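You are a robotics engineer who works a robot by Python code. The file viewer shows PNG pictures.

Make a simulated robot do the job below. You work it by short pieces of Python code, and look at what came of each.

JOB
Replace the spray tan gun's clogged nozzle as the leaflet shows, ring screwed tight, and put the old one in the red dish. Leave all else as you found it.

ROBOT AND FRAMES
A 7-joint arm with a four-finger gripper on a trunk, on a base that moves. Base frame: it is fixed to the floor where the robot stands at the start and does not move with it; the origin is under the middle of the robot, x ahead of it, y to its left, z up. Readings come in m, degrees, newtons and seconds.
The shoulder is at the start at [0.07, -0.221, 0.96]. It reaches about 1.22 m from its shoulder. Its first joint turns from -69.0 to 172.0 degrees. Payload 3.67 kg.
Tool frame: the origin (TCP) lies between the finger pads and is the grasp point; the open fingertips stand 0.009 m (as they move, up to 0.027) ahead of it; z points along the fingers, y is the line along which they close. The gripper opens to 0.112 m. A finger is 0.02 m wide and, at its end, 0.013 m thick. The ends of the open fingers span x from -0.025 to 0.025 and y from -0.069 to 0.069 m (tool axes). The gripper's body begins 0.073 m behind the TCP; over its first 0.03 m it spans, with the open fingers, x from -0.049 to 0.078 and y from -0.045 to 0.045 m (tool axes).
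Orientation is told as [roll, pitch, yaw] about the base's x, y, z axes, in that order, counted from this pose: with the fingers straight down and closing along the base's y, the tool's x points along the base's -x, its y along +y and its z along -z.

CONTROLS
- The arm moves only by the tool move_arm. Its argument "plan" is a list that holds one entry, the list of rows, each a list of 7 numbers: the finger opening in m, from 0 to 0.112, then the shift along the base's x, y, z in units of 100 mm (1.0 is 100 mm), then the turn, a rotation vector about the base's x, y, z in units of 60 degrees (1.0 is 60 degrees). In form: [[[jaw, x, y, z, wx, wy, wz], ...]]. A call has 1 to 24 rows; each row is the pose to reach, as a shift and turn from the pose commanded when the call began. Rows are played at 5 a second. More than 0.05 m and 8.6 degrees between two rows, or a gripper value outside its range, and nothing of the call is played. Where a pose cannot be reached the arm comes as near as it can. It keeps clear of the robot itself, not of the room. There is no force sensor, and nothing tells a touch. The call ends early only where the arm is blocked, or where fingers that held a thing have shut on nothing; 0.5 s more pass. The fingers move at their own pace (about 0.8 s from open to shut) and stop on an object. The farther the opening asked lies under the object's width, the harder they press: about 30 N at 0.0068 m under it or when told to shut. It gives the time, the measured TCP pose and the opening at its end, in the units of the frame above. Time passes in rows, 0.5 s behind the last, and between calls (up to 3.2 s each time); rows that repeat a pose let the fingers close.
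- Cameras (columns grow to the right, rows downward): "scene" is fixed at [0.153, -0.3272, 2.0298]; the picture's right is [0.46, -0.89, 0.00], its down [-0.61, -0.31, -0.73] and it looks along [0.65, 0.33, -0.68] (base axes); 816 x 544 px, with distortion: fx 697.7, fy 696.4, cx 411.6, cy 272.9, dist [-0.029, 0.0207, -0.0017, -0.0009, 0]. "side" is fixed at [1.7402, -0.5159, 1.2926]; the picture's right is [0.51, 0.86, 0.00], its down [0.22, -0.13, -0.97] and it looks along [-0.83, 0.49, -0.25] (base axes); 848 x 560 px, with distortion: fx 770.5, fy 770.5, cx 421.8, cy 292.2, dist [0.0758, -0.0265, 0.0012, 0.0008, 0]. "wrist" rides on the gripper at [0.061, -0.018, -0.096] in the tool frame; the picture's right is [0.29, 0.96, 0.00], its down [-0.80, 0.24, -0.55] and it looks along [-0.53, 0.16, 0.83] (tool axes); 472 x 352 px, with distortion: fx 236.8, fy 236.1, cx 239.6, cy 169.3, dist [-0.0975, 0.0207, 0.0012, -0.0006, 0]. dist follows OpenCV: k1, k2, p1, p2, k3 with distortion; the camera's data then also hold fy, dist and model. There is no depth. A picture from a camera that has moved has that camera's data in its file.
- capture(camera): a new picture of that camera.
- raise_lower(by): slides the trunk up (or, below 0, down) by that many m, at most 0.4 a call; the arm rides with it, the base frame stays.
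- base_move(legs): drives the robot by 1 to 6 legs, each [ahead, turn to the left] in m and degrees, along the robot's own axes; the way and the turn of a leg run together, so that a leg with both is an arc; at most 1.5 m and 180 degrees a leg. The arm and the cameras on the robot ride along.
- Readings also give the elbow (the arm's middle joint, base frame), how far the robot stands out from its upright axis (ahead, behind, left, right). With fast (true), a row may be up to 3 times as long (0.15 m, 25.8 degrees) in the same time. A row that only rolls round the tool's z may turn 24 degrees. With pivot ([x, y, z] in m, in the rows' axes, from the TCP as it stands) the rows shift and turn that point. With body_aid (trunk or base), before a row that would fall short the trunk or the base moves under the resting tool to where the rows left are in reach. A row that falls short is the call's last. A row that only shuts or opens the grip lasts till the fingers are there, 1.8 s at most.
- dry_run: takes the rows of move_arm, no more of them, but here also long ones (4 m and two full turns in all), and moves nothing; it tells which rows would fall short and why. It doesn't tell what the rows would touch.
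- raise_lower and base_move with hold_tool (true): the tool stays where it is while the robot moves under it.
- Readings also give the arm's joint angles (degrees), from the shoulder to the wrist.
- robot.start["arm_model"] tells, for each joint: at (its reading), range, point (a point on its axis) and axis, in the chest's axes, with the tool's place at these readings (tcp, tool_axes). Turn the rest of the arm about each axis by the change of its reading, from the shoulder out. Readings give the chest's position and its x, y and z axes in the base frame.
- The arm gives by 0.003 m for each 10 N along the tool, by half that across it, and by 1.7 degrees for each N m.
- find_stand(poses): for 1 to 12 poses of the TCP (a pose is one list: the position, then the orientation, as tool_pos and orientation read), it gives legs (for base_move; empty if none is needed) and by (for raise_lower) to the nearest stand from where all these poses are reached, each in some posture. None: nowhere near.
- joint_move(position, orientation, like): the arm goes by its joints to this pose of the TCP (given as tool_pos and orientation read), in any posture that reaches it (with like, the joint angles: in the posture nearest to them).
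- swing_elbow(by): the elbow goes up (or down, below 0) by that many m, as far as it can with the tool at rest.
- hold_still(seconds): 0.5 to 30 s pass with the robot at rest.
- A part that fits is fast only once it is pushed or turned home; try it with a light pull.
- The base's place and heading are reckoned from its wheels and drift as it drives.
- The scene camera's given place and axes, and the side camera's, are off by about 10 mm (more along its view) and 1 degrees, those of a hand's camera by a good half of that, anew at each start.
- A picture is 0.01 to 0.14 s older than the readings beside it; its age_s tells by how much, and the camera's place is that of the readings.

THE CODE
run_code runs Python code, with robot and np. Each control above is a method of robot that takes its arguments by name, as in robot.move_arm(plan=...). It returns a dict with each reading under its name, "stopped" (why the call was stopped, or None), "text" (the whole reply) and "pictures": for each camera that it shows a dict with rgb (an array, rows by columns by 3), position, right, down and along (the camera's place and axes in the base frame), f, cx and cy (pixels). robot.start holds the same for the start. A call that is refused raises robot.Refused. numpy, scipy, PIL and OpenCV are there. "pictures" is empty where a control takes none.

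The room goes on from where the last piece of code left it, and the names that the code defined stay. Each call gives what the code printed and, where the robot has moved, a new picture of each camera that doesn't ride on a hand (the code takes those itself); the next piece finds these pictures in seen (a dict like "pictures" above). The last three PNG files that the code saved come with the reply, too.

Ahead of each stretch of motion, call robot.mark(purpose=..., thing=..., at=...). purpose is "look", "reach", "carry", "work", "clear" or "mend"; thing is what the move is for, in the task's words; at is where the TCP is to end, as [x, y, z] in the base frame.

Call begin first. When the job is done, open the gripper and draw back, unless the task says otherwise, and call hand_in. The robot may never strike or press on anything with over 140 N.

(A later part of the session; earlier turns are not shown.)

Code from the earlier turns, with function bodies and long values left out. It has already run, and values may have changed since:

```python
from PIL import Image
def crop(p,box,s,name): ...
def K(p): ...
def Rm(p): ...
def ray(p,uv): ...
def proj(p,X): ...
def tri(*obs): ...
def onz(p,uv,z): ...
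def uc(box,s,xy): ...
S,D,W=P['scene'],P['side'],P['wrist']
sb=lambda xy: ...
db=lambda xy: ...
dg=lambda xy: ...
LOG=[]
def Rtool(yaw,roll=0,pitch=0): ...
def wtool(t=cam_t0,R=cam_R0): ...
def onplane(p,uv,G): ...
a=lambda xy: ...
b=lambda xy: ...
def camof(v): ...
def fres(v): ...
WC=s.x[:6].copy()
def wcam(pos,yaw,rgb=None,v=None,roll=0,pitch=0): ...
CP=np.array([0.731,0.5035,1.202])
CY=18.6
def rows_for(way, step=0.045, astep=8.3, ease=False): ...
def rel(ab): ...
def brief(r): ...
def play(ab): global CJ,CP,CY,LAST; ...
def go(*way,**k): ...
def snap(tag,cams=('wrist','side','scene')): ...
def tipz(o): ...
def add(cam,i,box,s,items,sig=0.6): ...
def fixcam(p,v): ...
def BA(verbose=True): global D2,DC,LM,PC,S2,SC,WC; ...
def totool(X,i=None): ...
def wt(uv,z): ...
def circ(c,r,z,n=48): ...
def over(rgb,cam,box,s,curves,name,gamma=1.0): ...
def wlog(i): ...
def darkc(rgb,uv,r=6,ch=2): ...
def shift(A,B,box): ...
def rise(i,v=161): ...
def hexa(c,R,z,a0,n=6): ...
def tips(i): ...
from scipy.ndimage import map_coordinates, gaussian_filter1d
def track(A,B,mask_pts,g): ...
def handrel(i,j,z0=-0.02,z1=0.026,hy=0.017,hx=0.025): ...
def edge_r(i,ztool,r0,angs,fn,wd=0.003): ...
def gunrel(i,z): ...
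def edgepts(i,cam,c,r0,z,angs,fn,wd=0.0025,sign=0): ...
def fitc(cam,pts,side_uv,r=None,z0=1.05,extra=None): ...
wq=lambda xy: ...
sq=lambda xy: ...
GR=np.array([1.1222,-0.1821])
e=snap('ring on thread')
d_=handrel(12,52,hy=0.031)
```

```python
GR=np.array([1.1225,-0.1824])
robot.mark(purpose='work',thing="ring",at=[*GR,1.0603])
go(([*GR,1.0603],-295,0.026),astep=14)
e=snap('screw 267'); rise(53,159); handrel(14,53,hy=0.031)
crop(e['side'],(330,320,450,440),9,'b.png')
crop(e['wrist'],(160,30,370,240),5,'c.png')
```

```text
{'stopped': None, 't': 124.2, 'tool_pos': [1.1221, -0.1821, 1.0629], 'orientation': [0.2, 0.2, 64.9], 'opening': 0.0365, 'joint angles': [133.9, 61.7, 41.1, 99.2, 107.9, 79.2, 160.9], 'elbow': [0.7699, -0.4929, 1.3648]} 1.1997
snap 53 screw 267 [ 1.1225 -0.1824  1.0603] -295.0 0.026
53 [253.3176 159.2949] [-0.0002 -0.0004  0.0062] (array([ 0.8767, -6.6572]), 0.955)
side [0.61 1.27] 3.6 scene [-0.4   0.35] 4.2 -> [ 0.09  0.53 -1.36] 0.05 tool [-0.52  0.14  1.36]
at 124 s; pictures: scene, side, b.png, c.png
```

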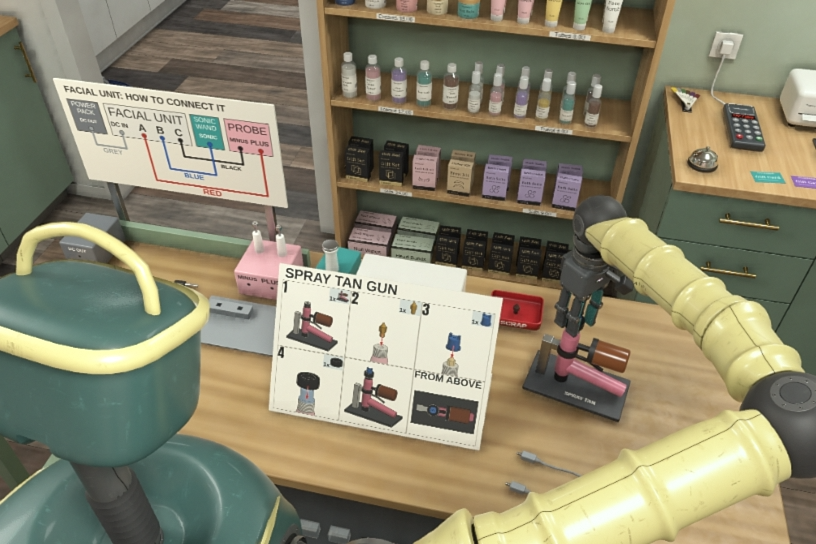

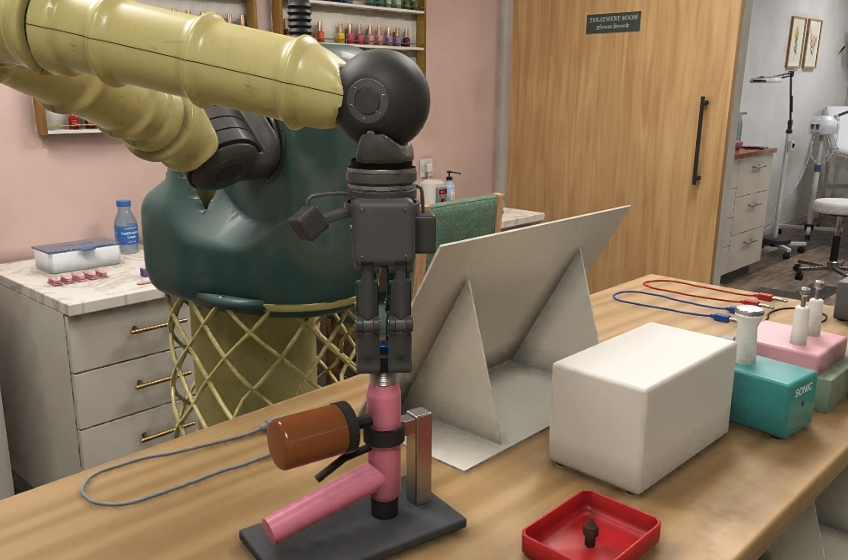

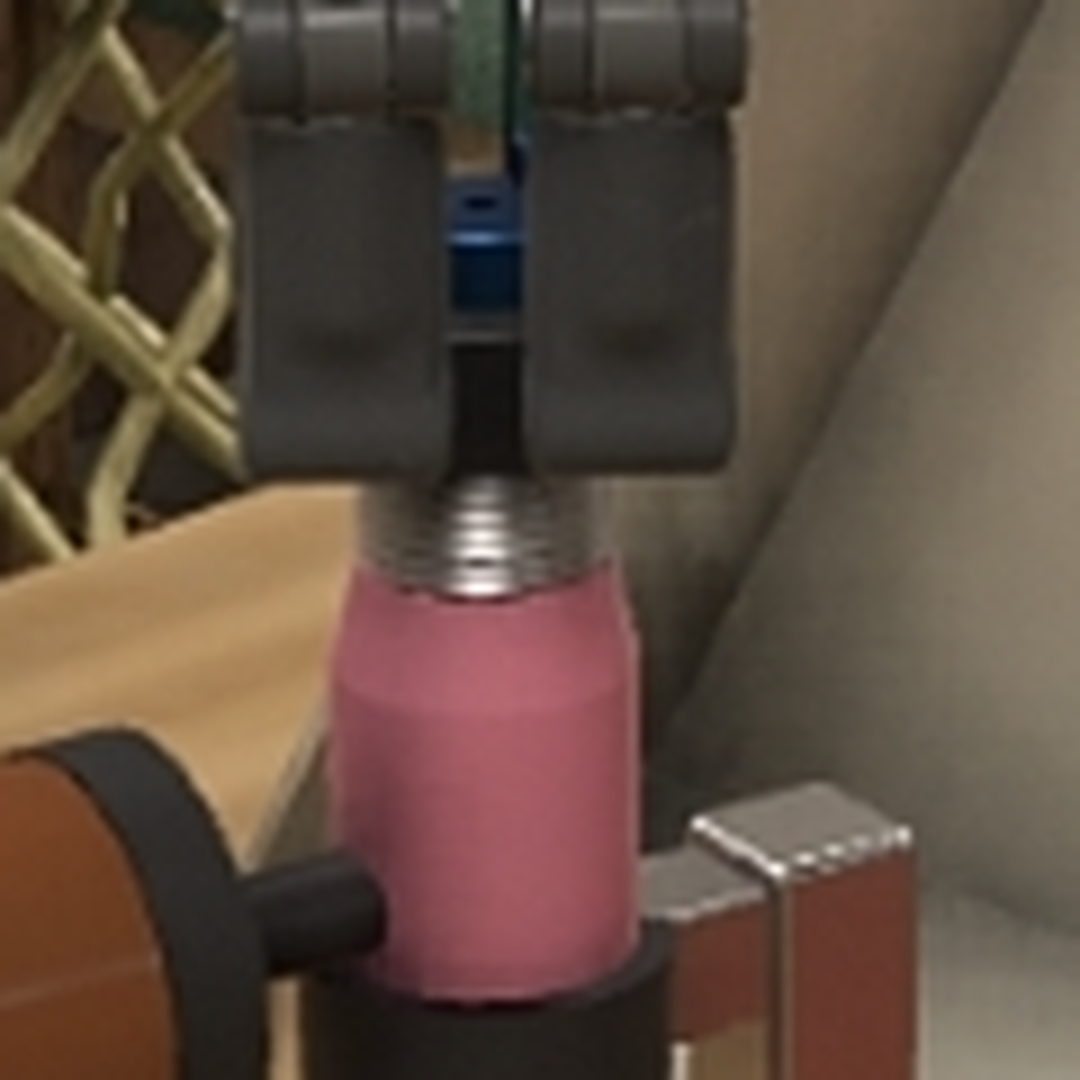

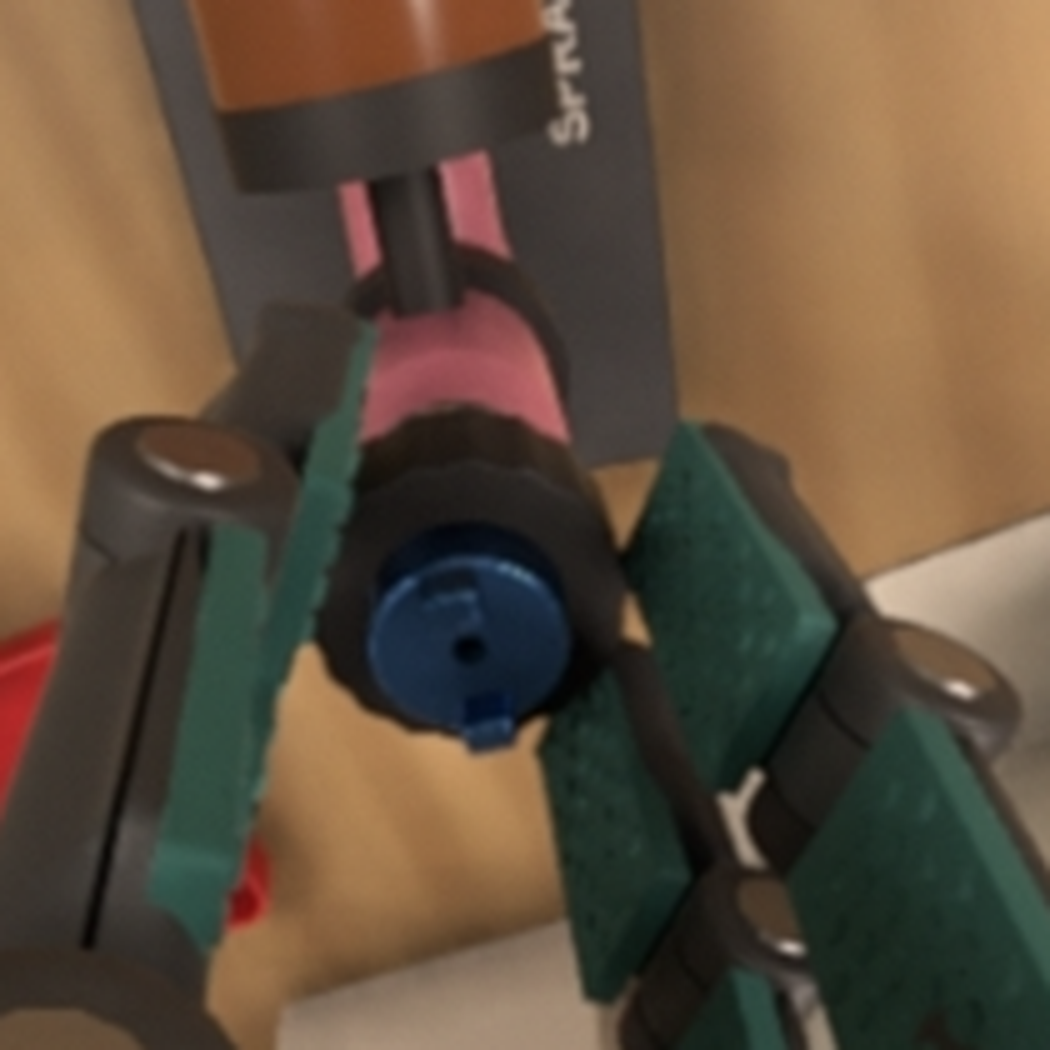

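```python
GR=np.array([1.1226,-0.1826])
def ringh(i):
    a=LOG[i]['side']['rgb'].astype(float)[:,382:386].mean(1); v=np.arange(347,383,0.05)
    bl=map_coordinates(a[:,2]-a[:,0],[v],order=3); g_=np.gradient(gaussian_filter1d(bl,8)); m=(v>349)&(v<362)
    return round(v[m][np.argmin(g_[m])],2)
print([(i,ringh(i)) for i in (0,1,2,3,4,5,7,8,10,11,12,14,52,53)])
robot.mark(purpose='work',thing="ring",at=[*GR,1.057])
go(([*GR,1.0615],-295,0.05),([*GR,1.0612],32,0.05),([*GR,1.0612],32,0.026),astep=23.5)
go(([*GR,1.0588],-295,0.026),astep=16)
e=snap('screw 594'); rise(54,163); print(ringh(54))
if not LAST['stopped'] and abs(LAST['orientation'][2]-65)<1:
    go(([*GR,1.0594],-295,0.05),([*GR,1.0588],32,0.05),([*GR,1.0588],32,0.026),astep=23.5)
    go(([*GR,1.0565],-295,0.026),astep=16)
    e=snap('screw 921'); rise(55,165); print(ringh(55))
crop(e['side'],(330,320,450,440),9,'b.png')
crop(e['wrist'],(160,30,370,240),5,'c.png')
```

```text
[(0, np.float64(358.5)), (1, np.float64(358.7)), (2, np.float64(358.6)), (3, np.float64(358.6)), (4, np.float64(358.45)), (5, np.float64(358.4)), (7, np.float64(356.6)), (8, np.float64(355.45)), (10, np.float64(354.65)), (11, np.float64(354.6)), (12, np.float64(353.8)), (14, np.float64(353.2)), (52, np.float64(352.45)), (53, np.float64(354.1))]
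{'stopped': None, 't': 128.2, 'tool_pos': [1.1218, -0.182, 1.0628], 'orientation': [0.1, 0.1, 32.1], 'opening': 0.0361, 'joint angles': [121.3, 66.5, 59.3, 99.3, 101.7, 86.6, -164.3], 'elbow': [0.7763, -0.5123, 1.3044]} 1.2001
{'stopped': None, 't': 132.8, 'tool_pos': [1.1226, -0.1812, 1.0602], 'orientation': [-0.1, 0.1, 64.8], 'opening': 0.0361, 'joint angles': [133.2, 62.2, 42.1, 99.4, 107.3, 79.4, 161.2], 'elbow': [0.7673, -0.5014, 1.3591]} 1.2002
snap 54 screw 594 [ 1.1226 -0.1826  1.0588] -295.0 0.026
54 [253.2699 161.173 ] [-0.0002 -0.0005  0.0043] (array([ 0.3638, -4.5111]), 0.94)
355.8
{'stopped': None, 't': 137.4, 'tool_pos': [1.1224, -0.1825, 1.0588], 'orientation': [0.1, 0.0, 32.0], 'opening': 0.0355, 'joint angles': [121.7, 66.4, 58.3, 99.4, 101.8, 86.0, -164.3], 'elbow': [0.773, -0.5141, 1.3086]} 1.2
{'stopped': None, 't': 142.0, 'tool_pos': [1.1223, -0.1815, 1.0576], 'orientation': [0.0, 0.1, 64.9], 'opening': 0.0355, 'joint angles': [133.6, 62.0, 41.3, 99.4, 107.6, 78.9, 161.1], 'elbow': [0.7657, -0.4953, 1.3608]} 1.1993
snap 55 screw 921 [ 1.1226 -0.1826  1.0565] -295.0 0.026
55 [253.6293 164.5374] [-0.0002 -0.0004  0.001 ] (array([ 0.4548, -0.3022]), 0.939)
357.55
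at 142 s; pictures: scene, side, b.png, c.png
```

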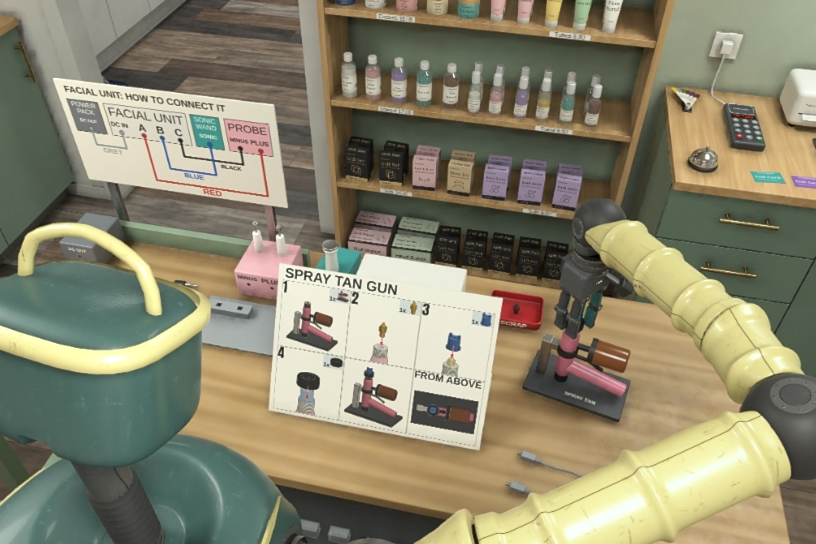

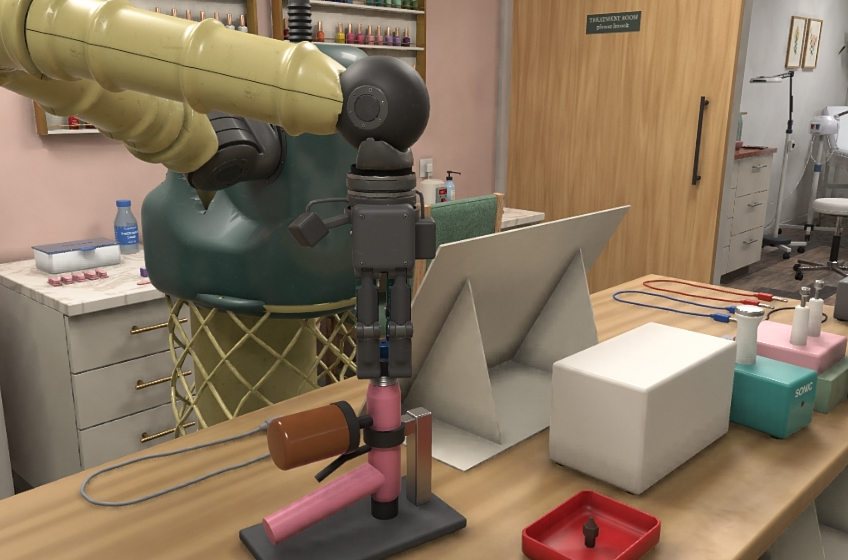

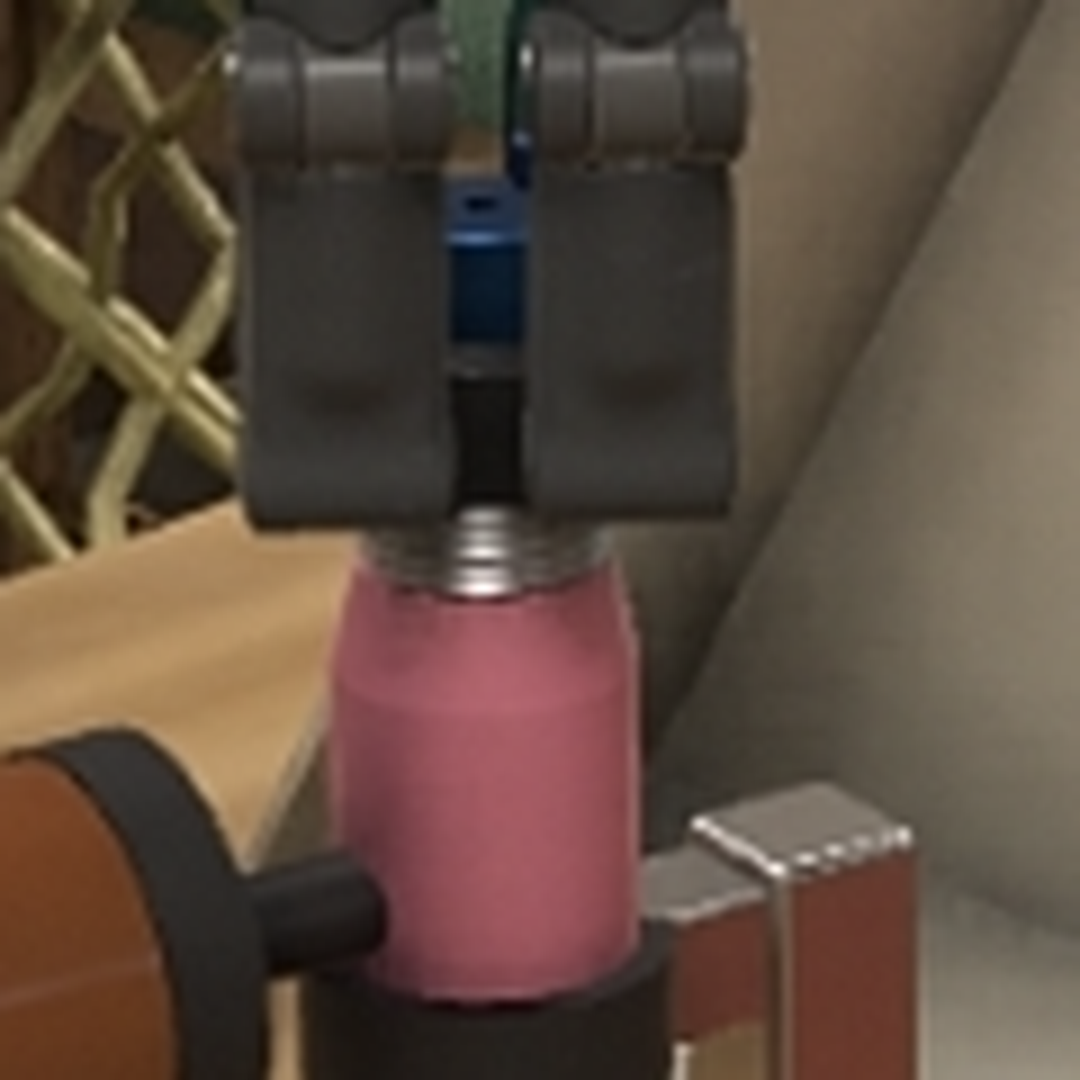

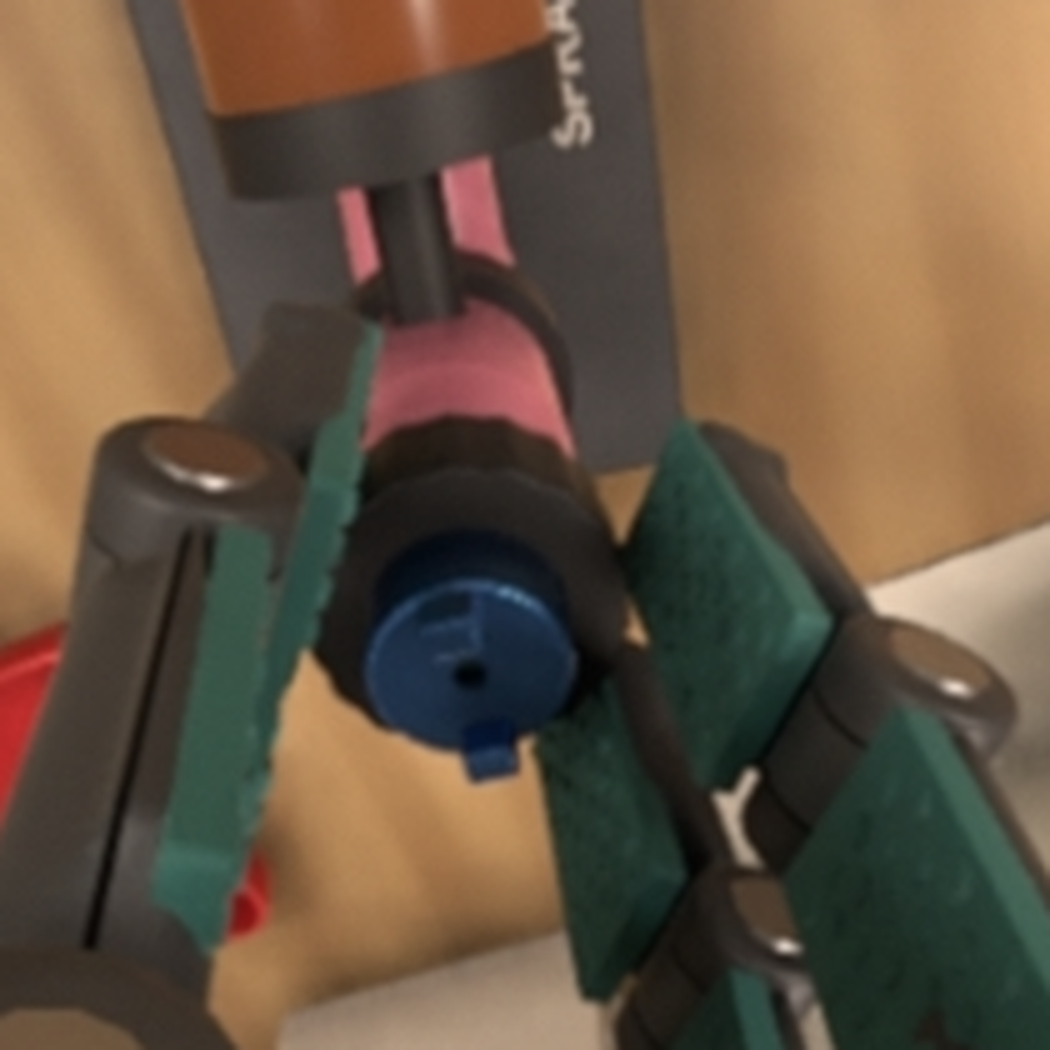

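```python
robot.mark(purpose='work',thing="ring",at=[*GR,1.0552])
go(([*GR,1.057],-295,0.05),([*GR,1.0568],-35,0.05),([*GR,1.0568],-35,0.024),astep=23.7)
e=snap('regrip last'); i0=len(LOG)-1
def knurl(i,zt=0.0135):
    q=camof(WC); im=LOG[i]['wrist']['rgb'].astype(float)[:,:,0]; an=np.arange(140,205,1.); out=[]
    for a_ in an:
        rr=np.linspace(0.0165,0.021,46); u=proj(q,np.c_[rr*np.cos(np.radians(a_+20)),rr*np.sin(np.radians(a_+20)),np.full(46,zt)])
        out.append(map_coordinates(im,[u[:,1],u[:,0]],order=1).mean())
    return np.array(out)
def status():
    e=snap('tighten'); i=len(LOG)-1; r=e['r']
    lag=(r['orientation'][2]-CY+180)%360-180
    st=shift(D['rgb'],e['side']['rgb'],(240,490,330,556))
    print('  yaw lag',round(lag,2),'open',r['opening'],'ringh',ringh(i),'stand',st); return e,lag,st[0]
go(([*GR,1.0555],-175,0.024),astep=14); e,lag,st=status()
def strip(ids,name,box=(205,100,300,190),s=5):
    ims=[np.array(Image.fromarray(LOG[i]['wrist']['rgb']).crop(box).resize(((box[2]-box[0])*s,(box[3]-box[1])*s),Image.BICUBIC)) for i in ids]
    Image.fromarray((255*(np.hstack(ims)/255.)**0.65).astype(np.uint8)).save(name)
if lag<0.5 and np.abs(st).max()<0.5:
    go(([*GR,1.0553],-196,0.024),astep=5.5); e,lag,st=status()
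strip(range(i0,len(LOG)),'a.png')
crop(e['side'],(330,320,450,440),9,'b.png')
```

```text
{'stopped': None, 't': 145.7, 'tool_pos': [1.1235, -0.1819, 1.056], 'orientation': [-0.1, 0.3, -34.6], 'opening': 0.0353, 'joint angles': [123.4, 65.9, 55.8, 99.3, 102.5, 85.0, -97.8], 'elbow': [0.7708, -0.5125, 1.3135]} 1.1993
snap 56 regrip last [ 1.1226 -0.1826  1.0568] -35.0 0.024
{'stopped': None, 't': 148.1, 'tool_pos': [1.1221, -0.1813, 1.056], 'orientation': [-0.2, 0.2, -175.0], 'opening': 0.0353, 'joint angles': [128.1, 64.6, 49.2, 99.6, 104.4, 82.0, 42.1], 'elbow': [0.7739, -0.5081, 1.3332]} 1.1986
snap 57 tighten [ 1.1226 -0.1826  1.0555] -175.0 0.024
  yaw lag 0.0 open 0.0353 ringh 358.55 stand (array([0.3743, 0.2445]), 0.99)
{'stopped': None, 't': 149.4, 'tool_pos': [1.1222, -0.1813, 1.0559], 'orientation': [-0.3, -0.2, 165.0], 'opening': 0.0353, 'joint angles': [128.1, 64.5, 49.1, 99.5, 104.5, 81.9, 62.0], 'elbow': [0.7716, -0.5058, 1.3346]} 1.1987
snap 58 tighten [ 1.1226 -0.1826  1.0553] -196.0 0.024
  yaw lag 1.0 open 0.0353 ringh 358.65 stand (array([0.3877, 0.2462]), 0.989)
at 149 s; pictures: scene, side, a.png, b.png
```

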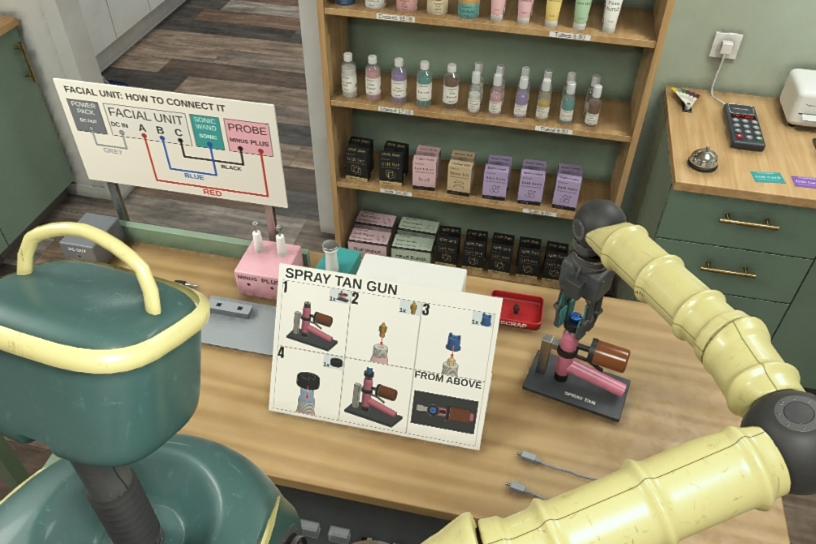

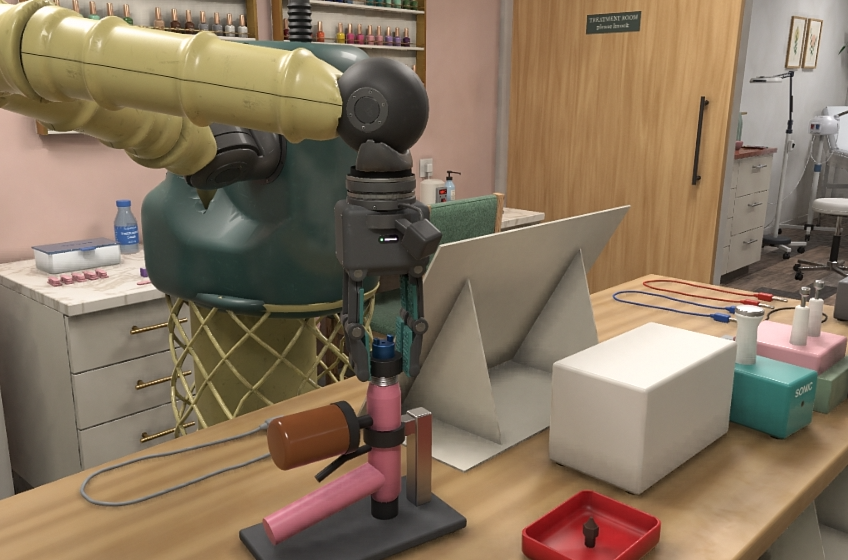

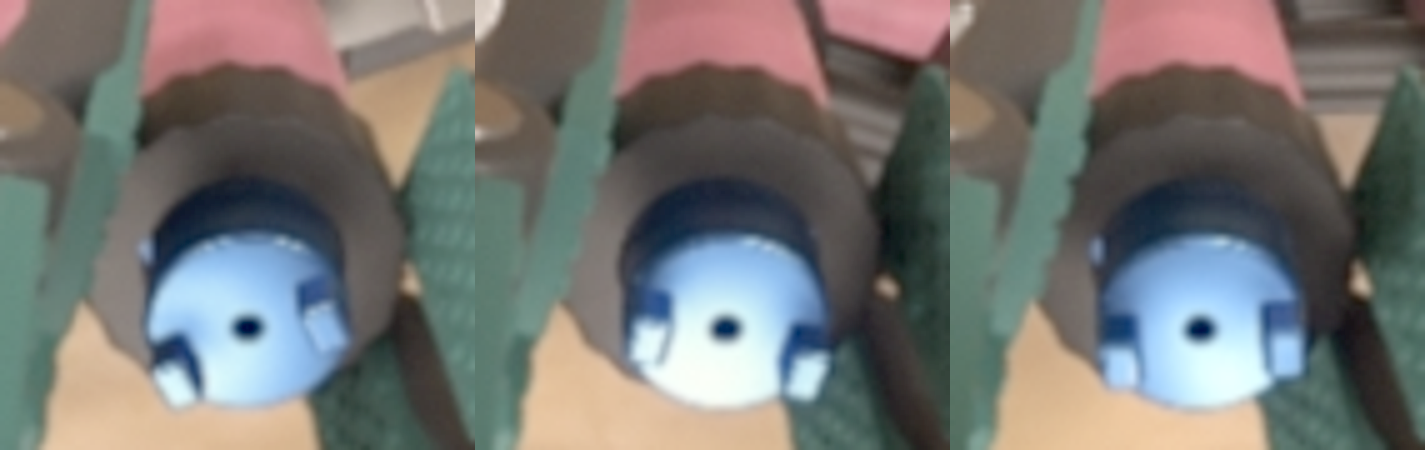

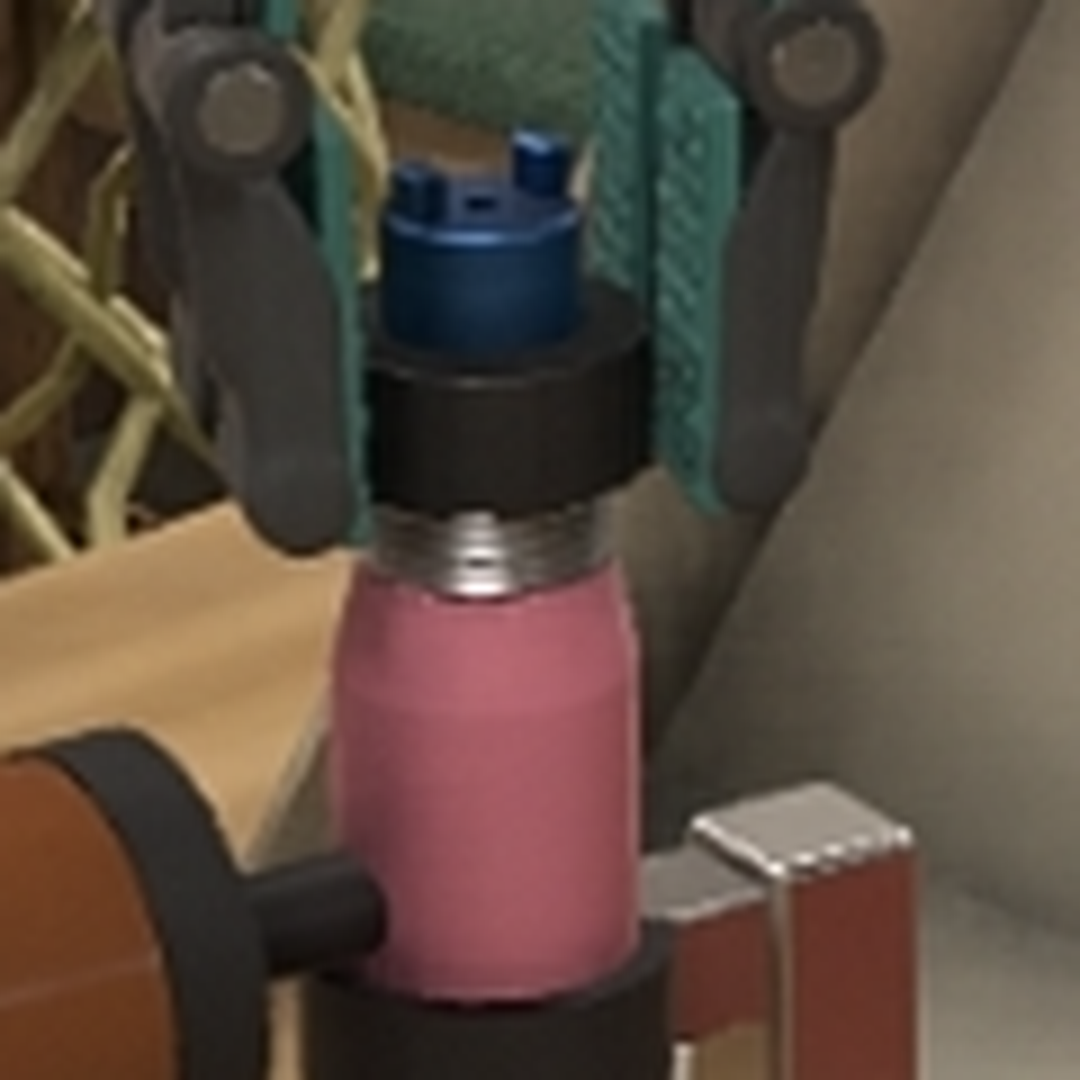

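```python
go(([*GR,1.0553],-203,0.024),astep=2.5); e,lag,st=status()
strip([57,58,59],'a.png')
print(shift(LOG[56]['side']['rgb'],e['side']['rgb'],(240,490,330,556)),shift(LOG[2]['side']['rgb'],e['side']['rgb'],(260,400,340,550)))
```

```text
{'stopped': None, 't': 150.4, 'tool_pos': [1.1221, -0.1812, 1.056], 'orientation': [0.0, 0.0, 158.4], 'opening': 0.0359, 'joint angles': [128.5, 64.3, 48.5, 99.5, 104.7, 81.8, 68.5], 'elbow': [0.7712, -0.5054, 1.3377]} 1.1986
snap 59 tighten [ 1.1226 -0.1826  1.0553] -203.0 0.024
  yaw lag 1.4 open 0.0359 ringh 358.7 stand (array([0.385 , 0.2698]), 0.989)
(array([0.0486, 0.0682]), 0.999) (array([ 0.2228, -0.0555]), 0.997)
at 150 s; pictures: scene, side, a.png
```

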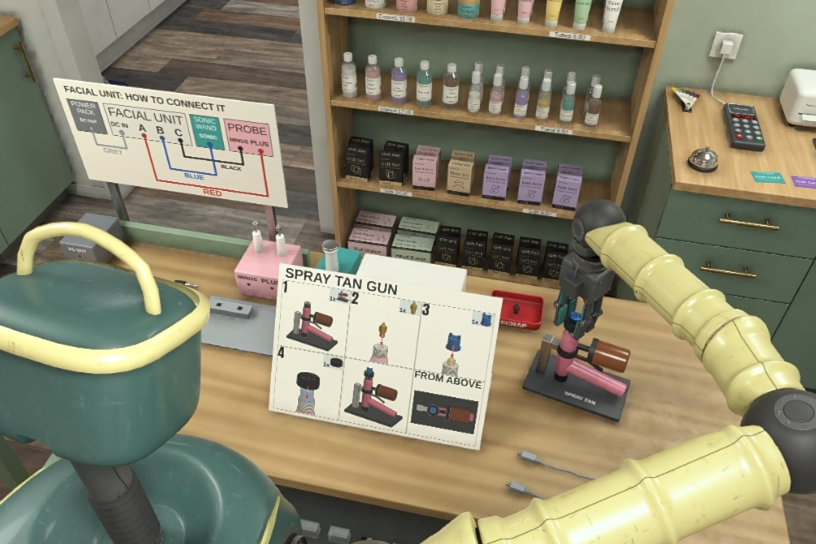

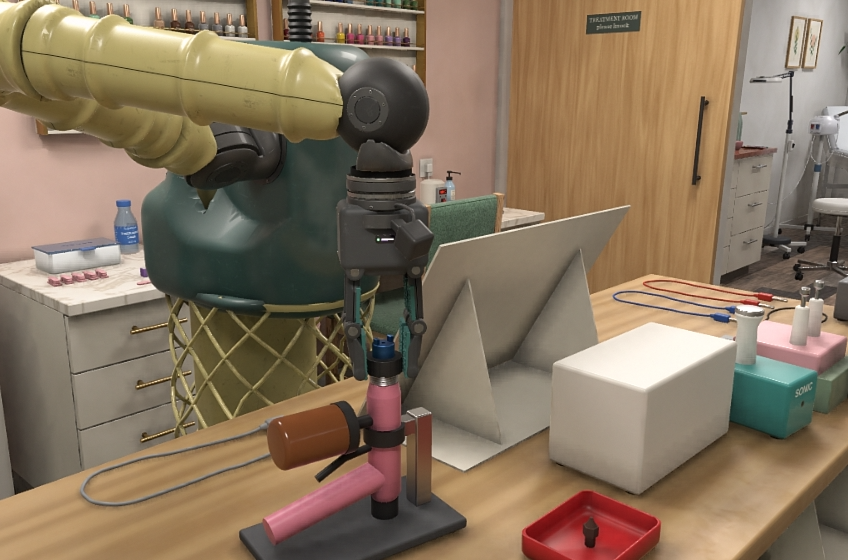

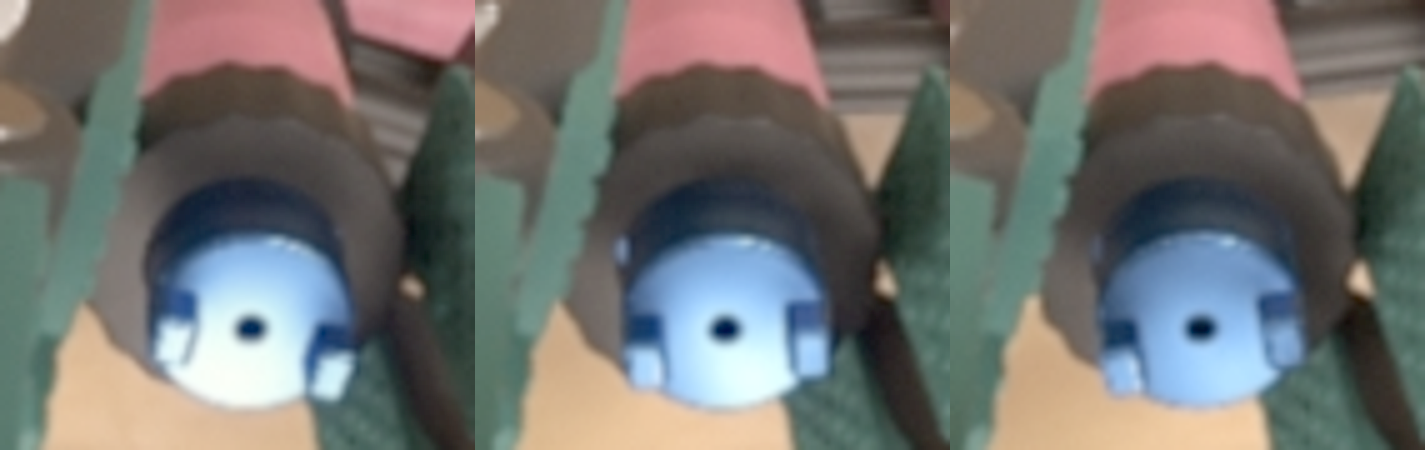

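```python
robot.mark(purpose='clear',thing="ring",at=[1.07,-0.25,1.23])
go((CP,-203,0.06),([*GR,1.13],-203,0.09,0.025),([1.11,-0.20,1.19],-203,0.112),([1.07,-0.25,1.23],-203,0.112))
e=snap('end'); print(ringh(len(LOG)-1),ringh(0))
def pair(c,box,s,name):
    ims=[np.array(Image.fromarray(LOG[i][c]['rgb']).crop(box).resize((int((box[2]-box[0])*s),int((box[3]-box[1])*s)),Image.LANCZOS)) for i in (2,-1)]
    Image.fromarray(np.hstack(ims)).save(name)
pair('side',(345,325,425,405),8,'a.png'); pair('scene',(170,210,670,540),1.6,'b.png')
crop(e['wrist'],(0,0,472,352),2.5,'c.png')
```

```text
{'stopped': None, 't': 152.7, 'tool_pos': [1.0691, -0.2497, 1.2301], 'orientation': [-0.4, -0.2, 157.1], 'opening': 0.1119, 'joint angles': [145.1, 70.3, 50.8, 100.1, 108.8, 100.2, 66.9], 'elbow': [0.705, -0.5537, 1.3512]} 1.1986
snap 60 end [ 1.07 -0.25  1.23] -203.0 0.112
358.65 358.5
at 153 s; pictures: scene, side, a.png, b.png, c.png
```

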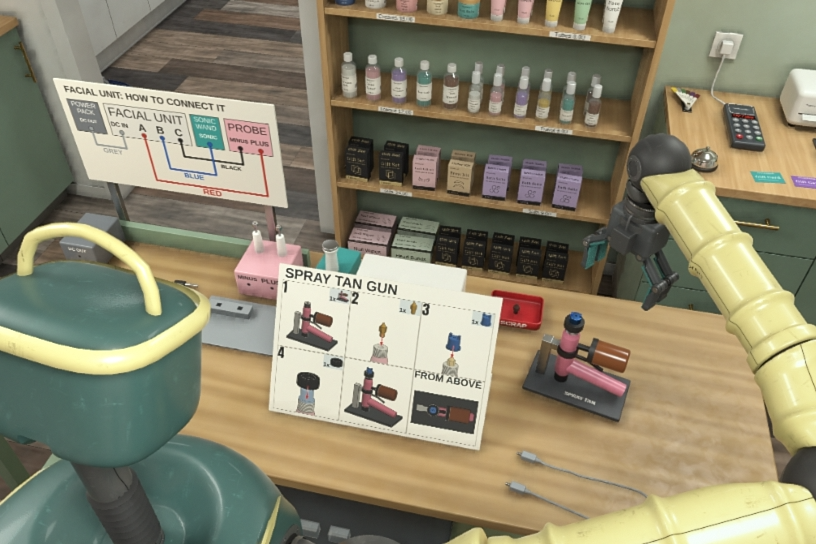

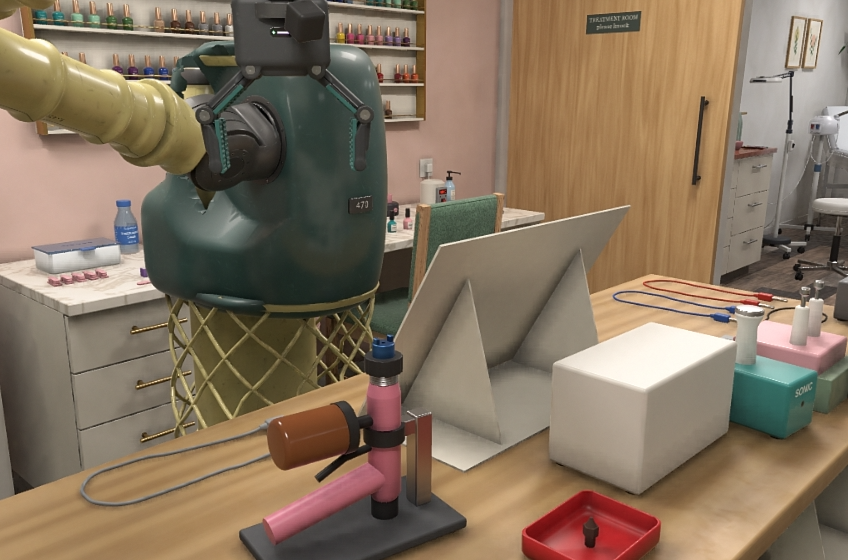

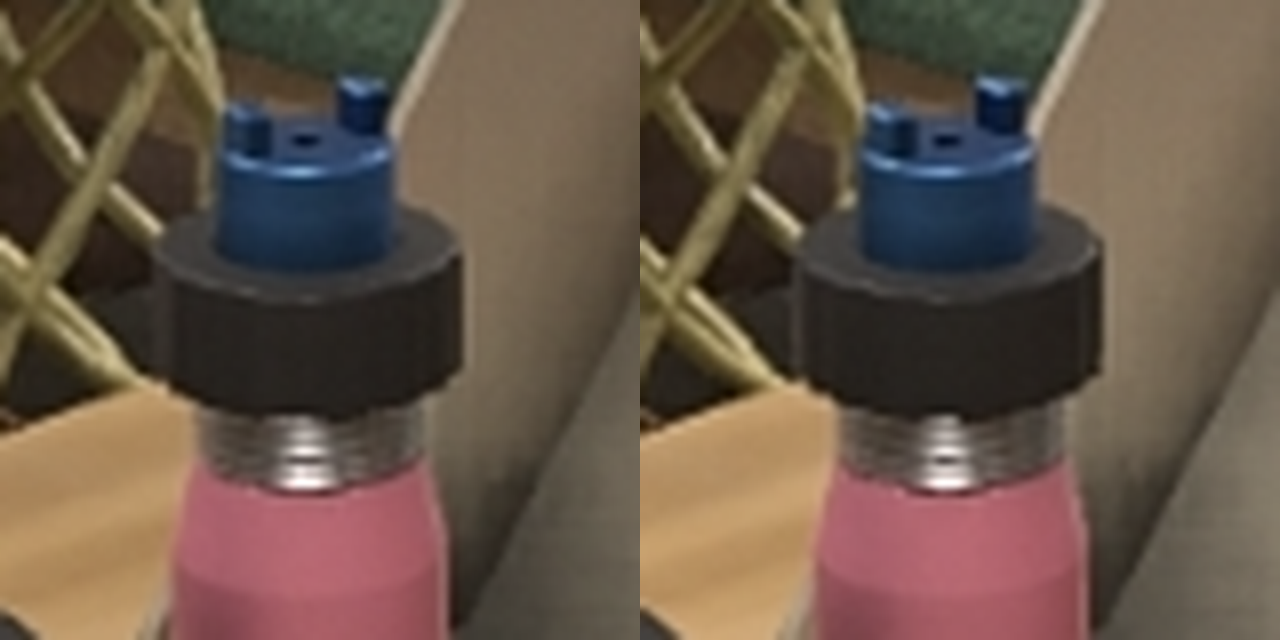

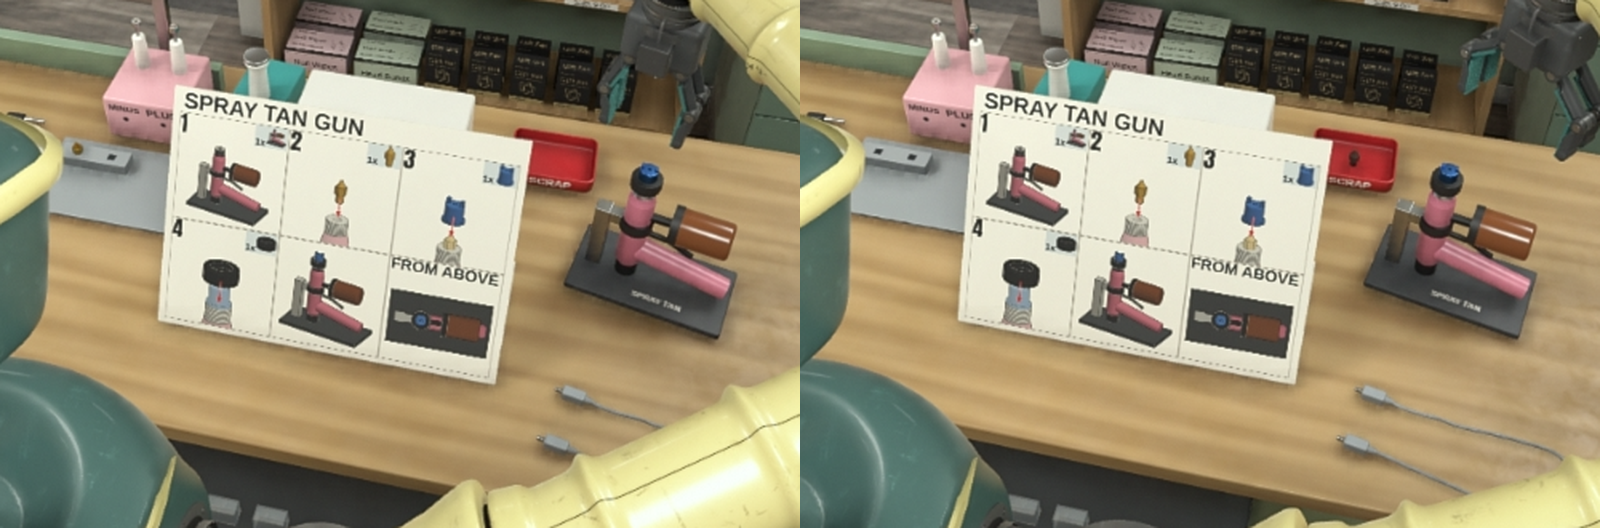

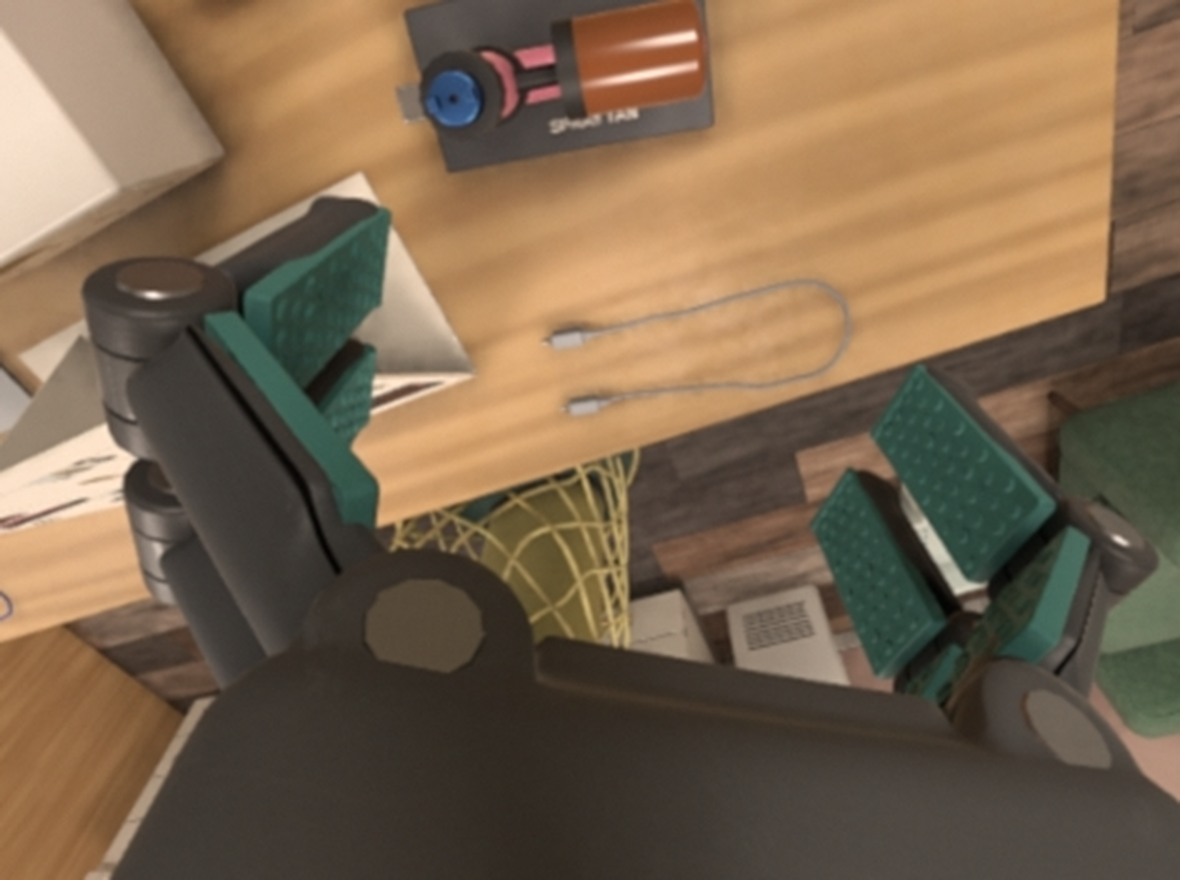

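Request:
hand_in()

```text
Handed in.
```

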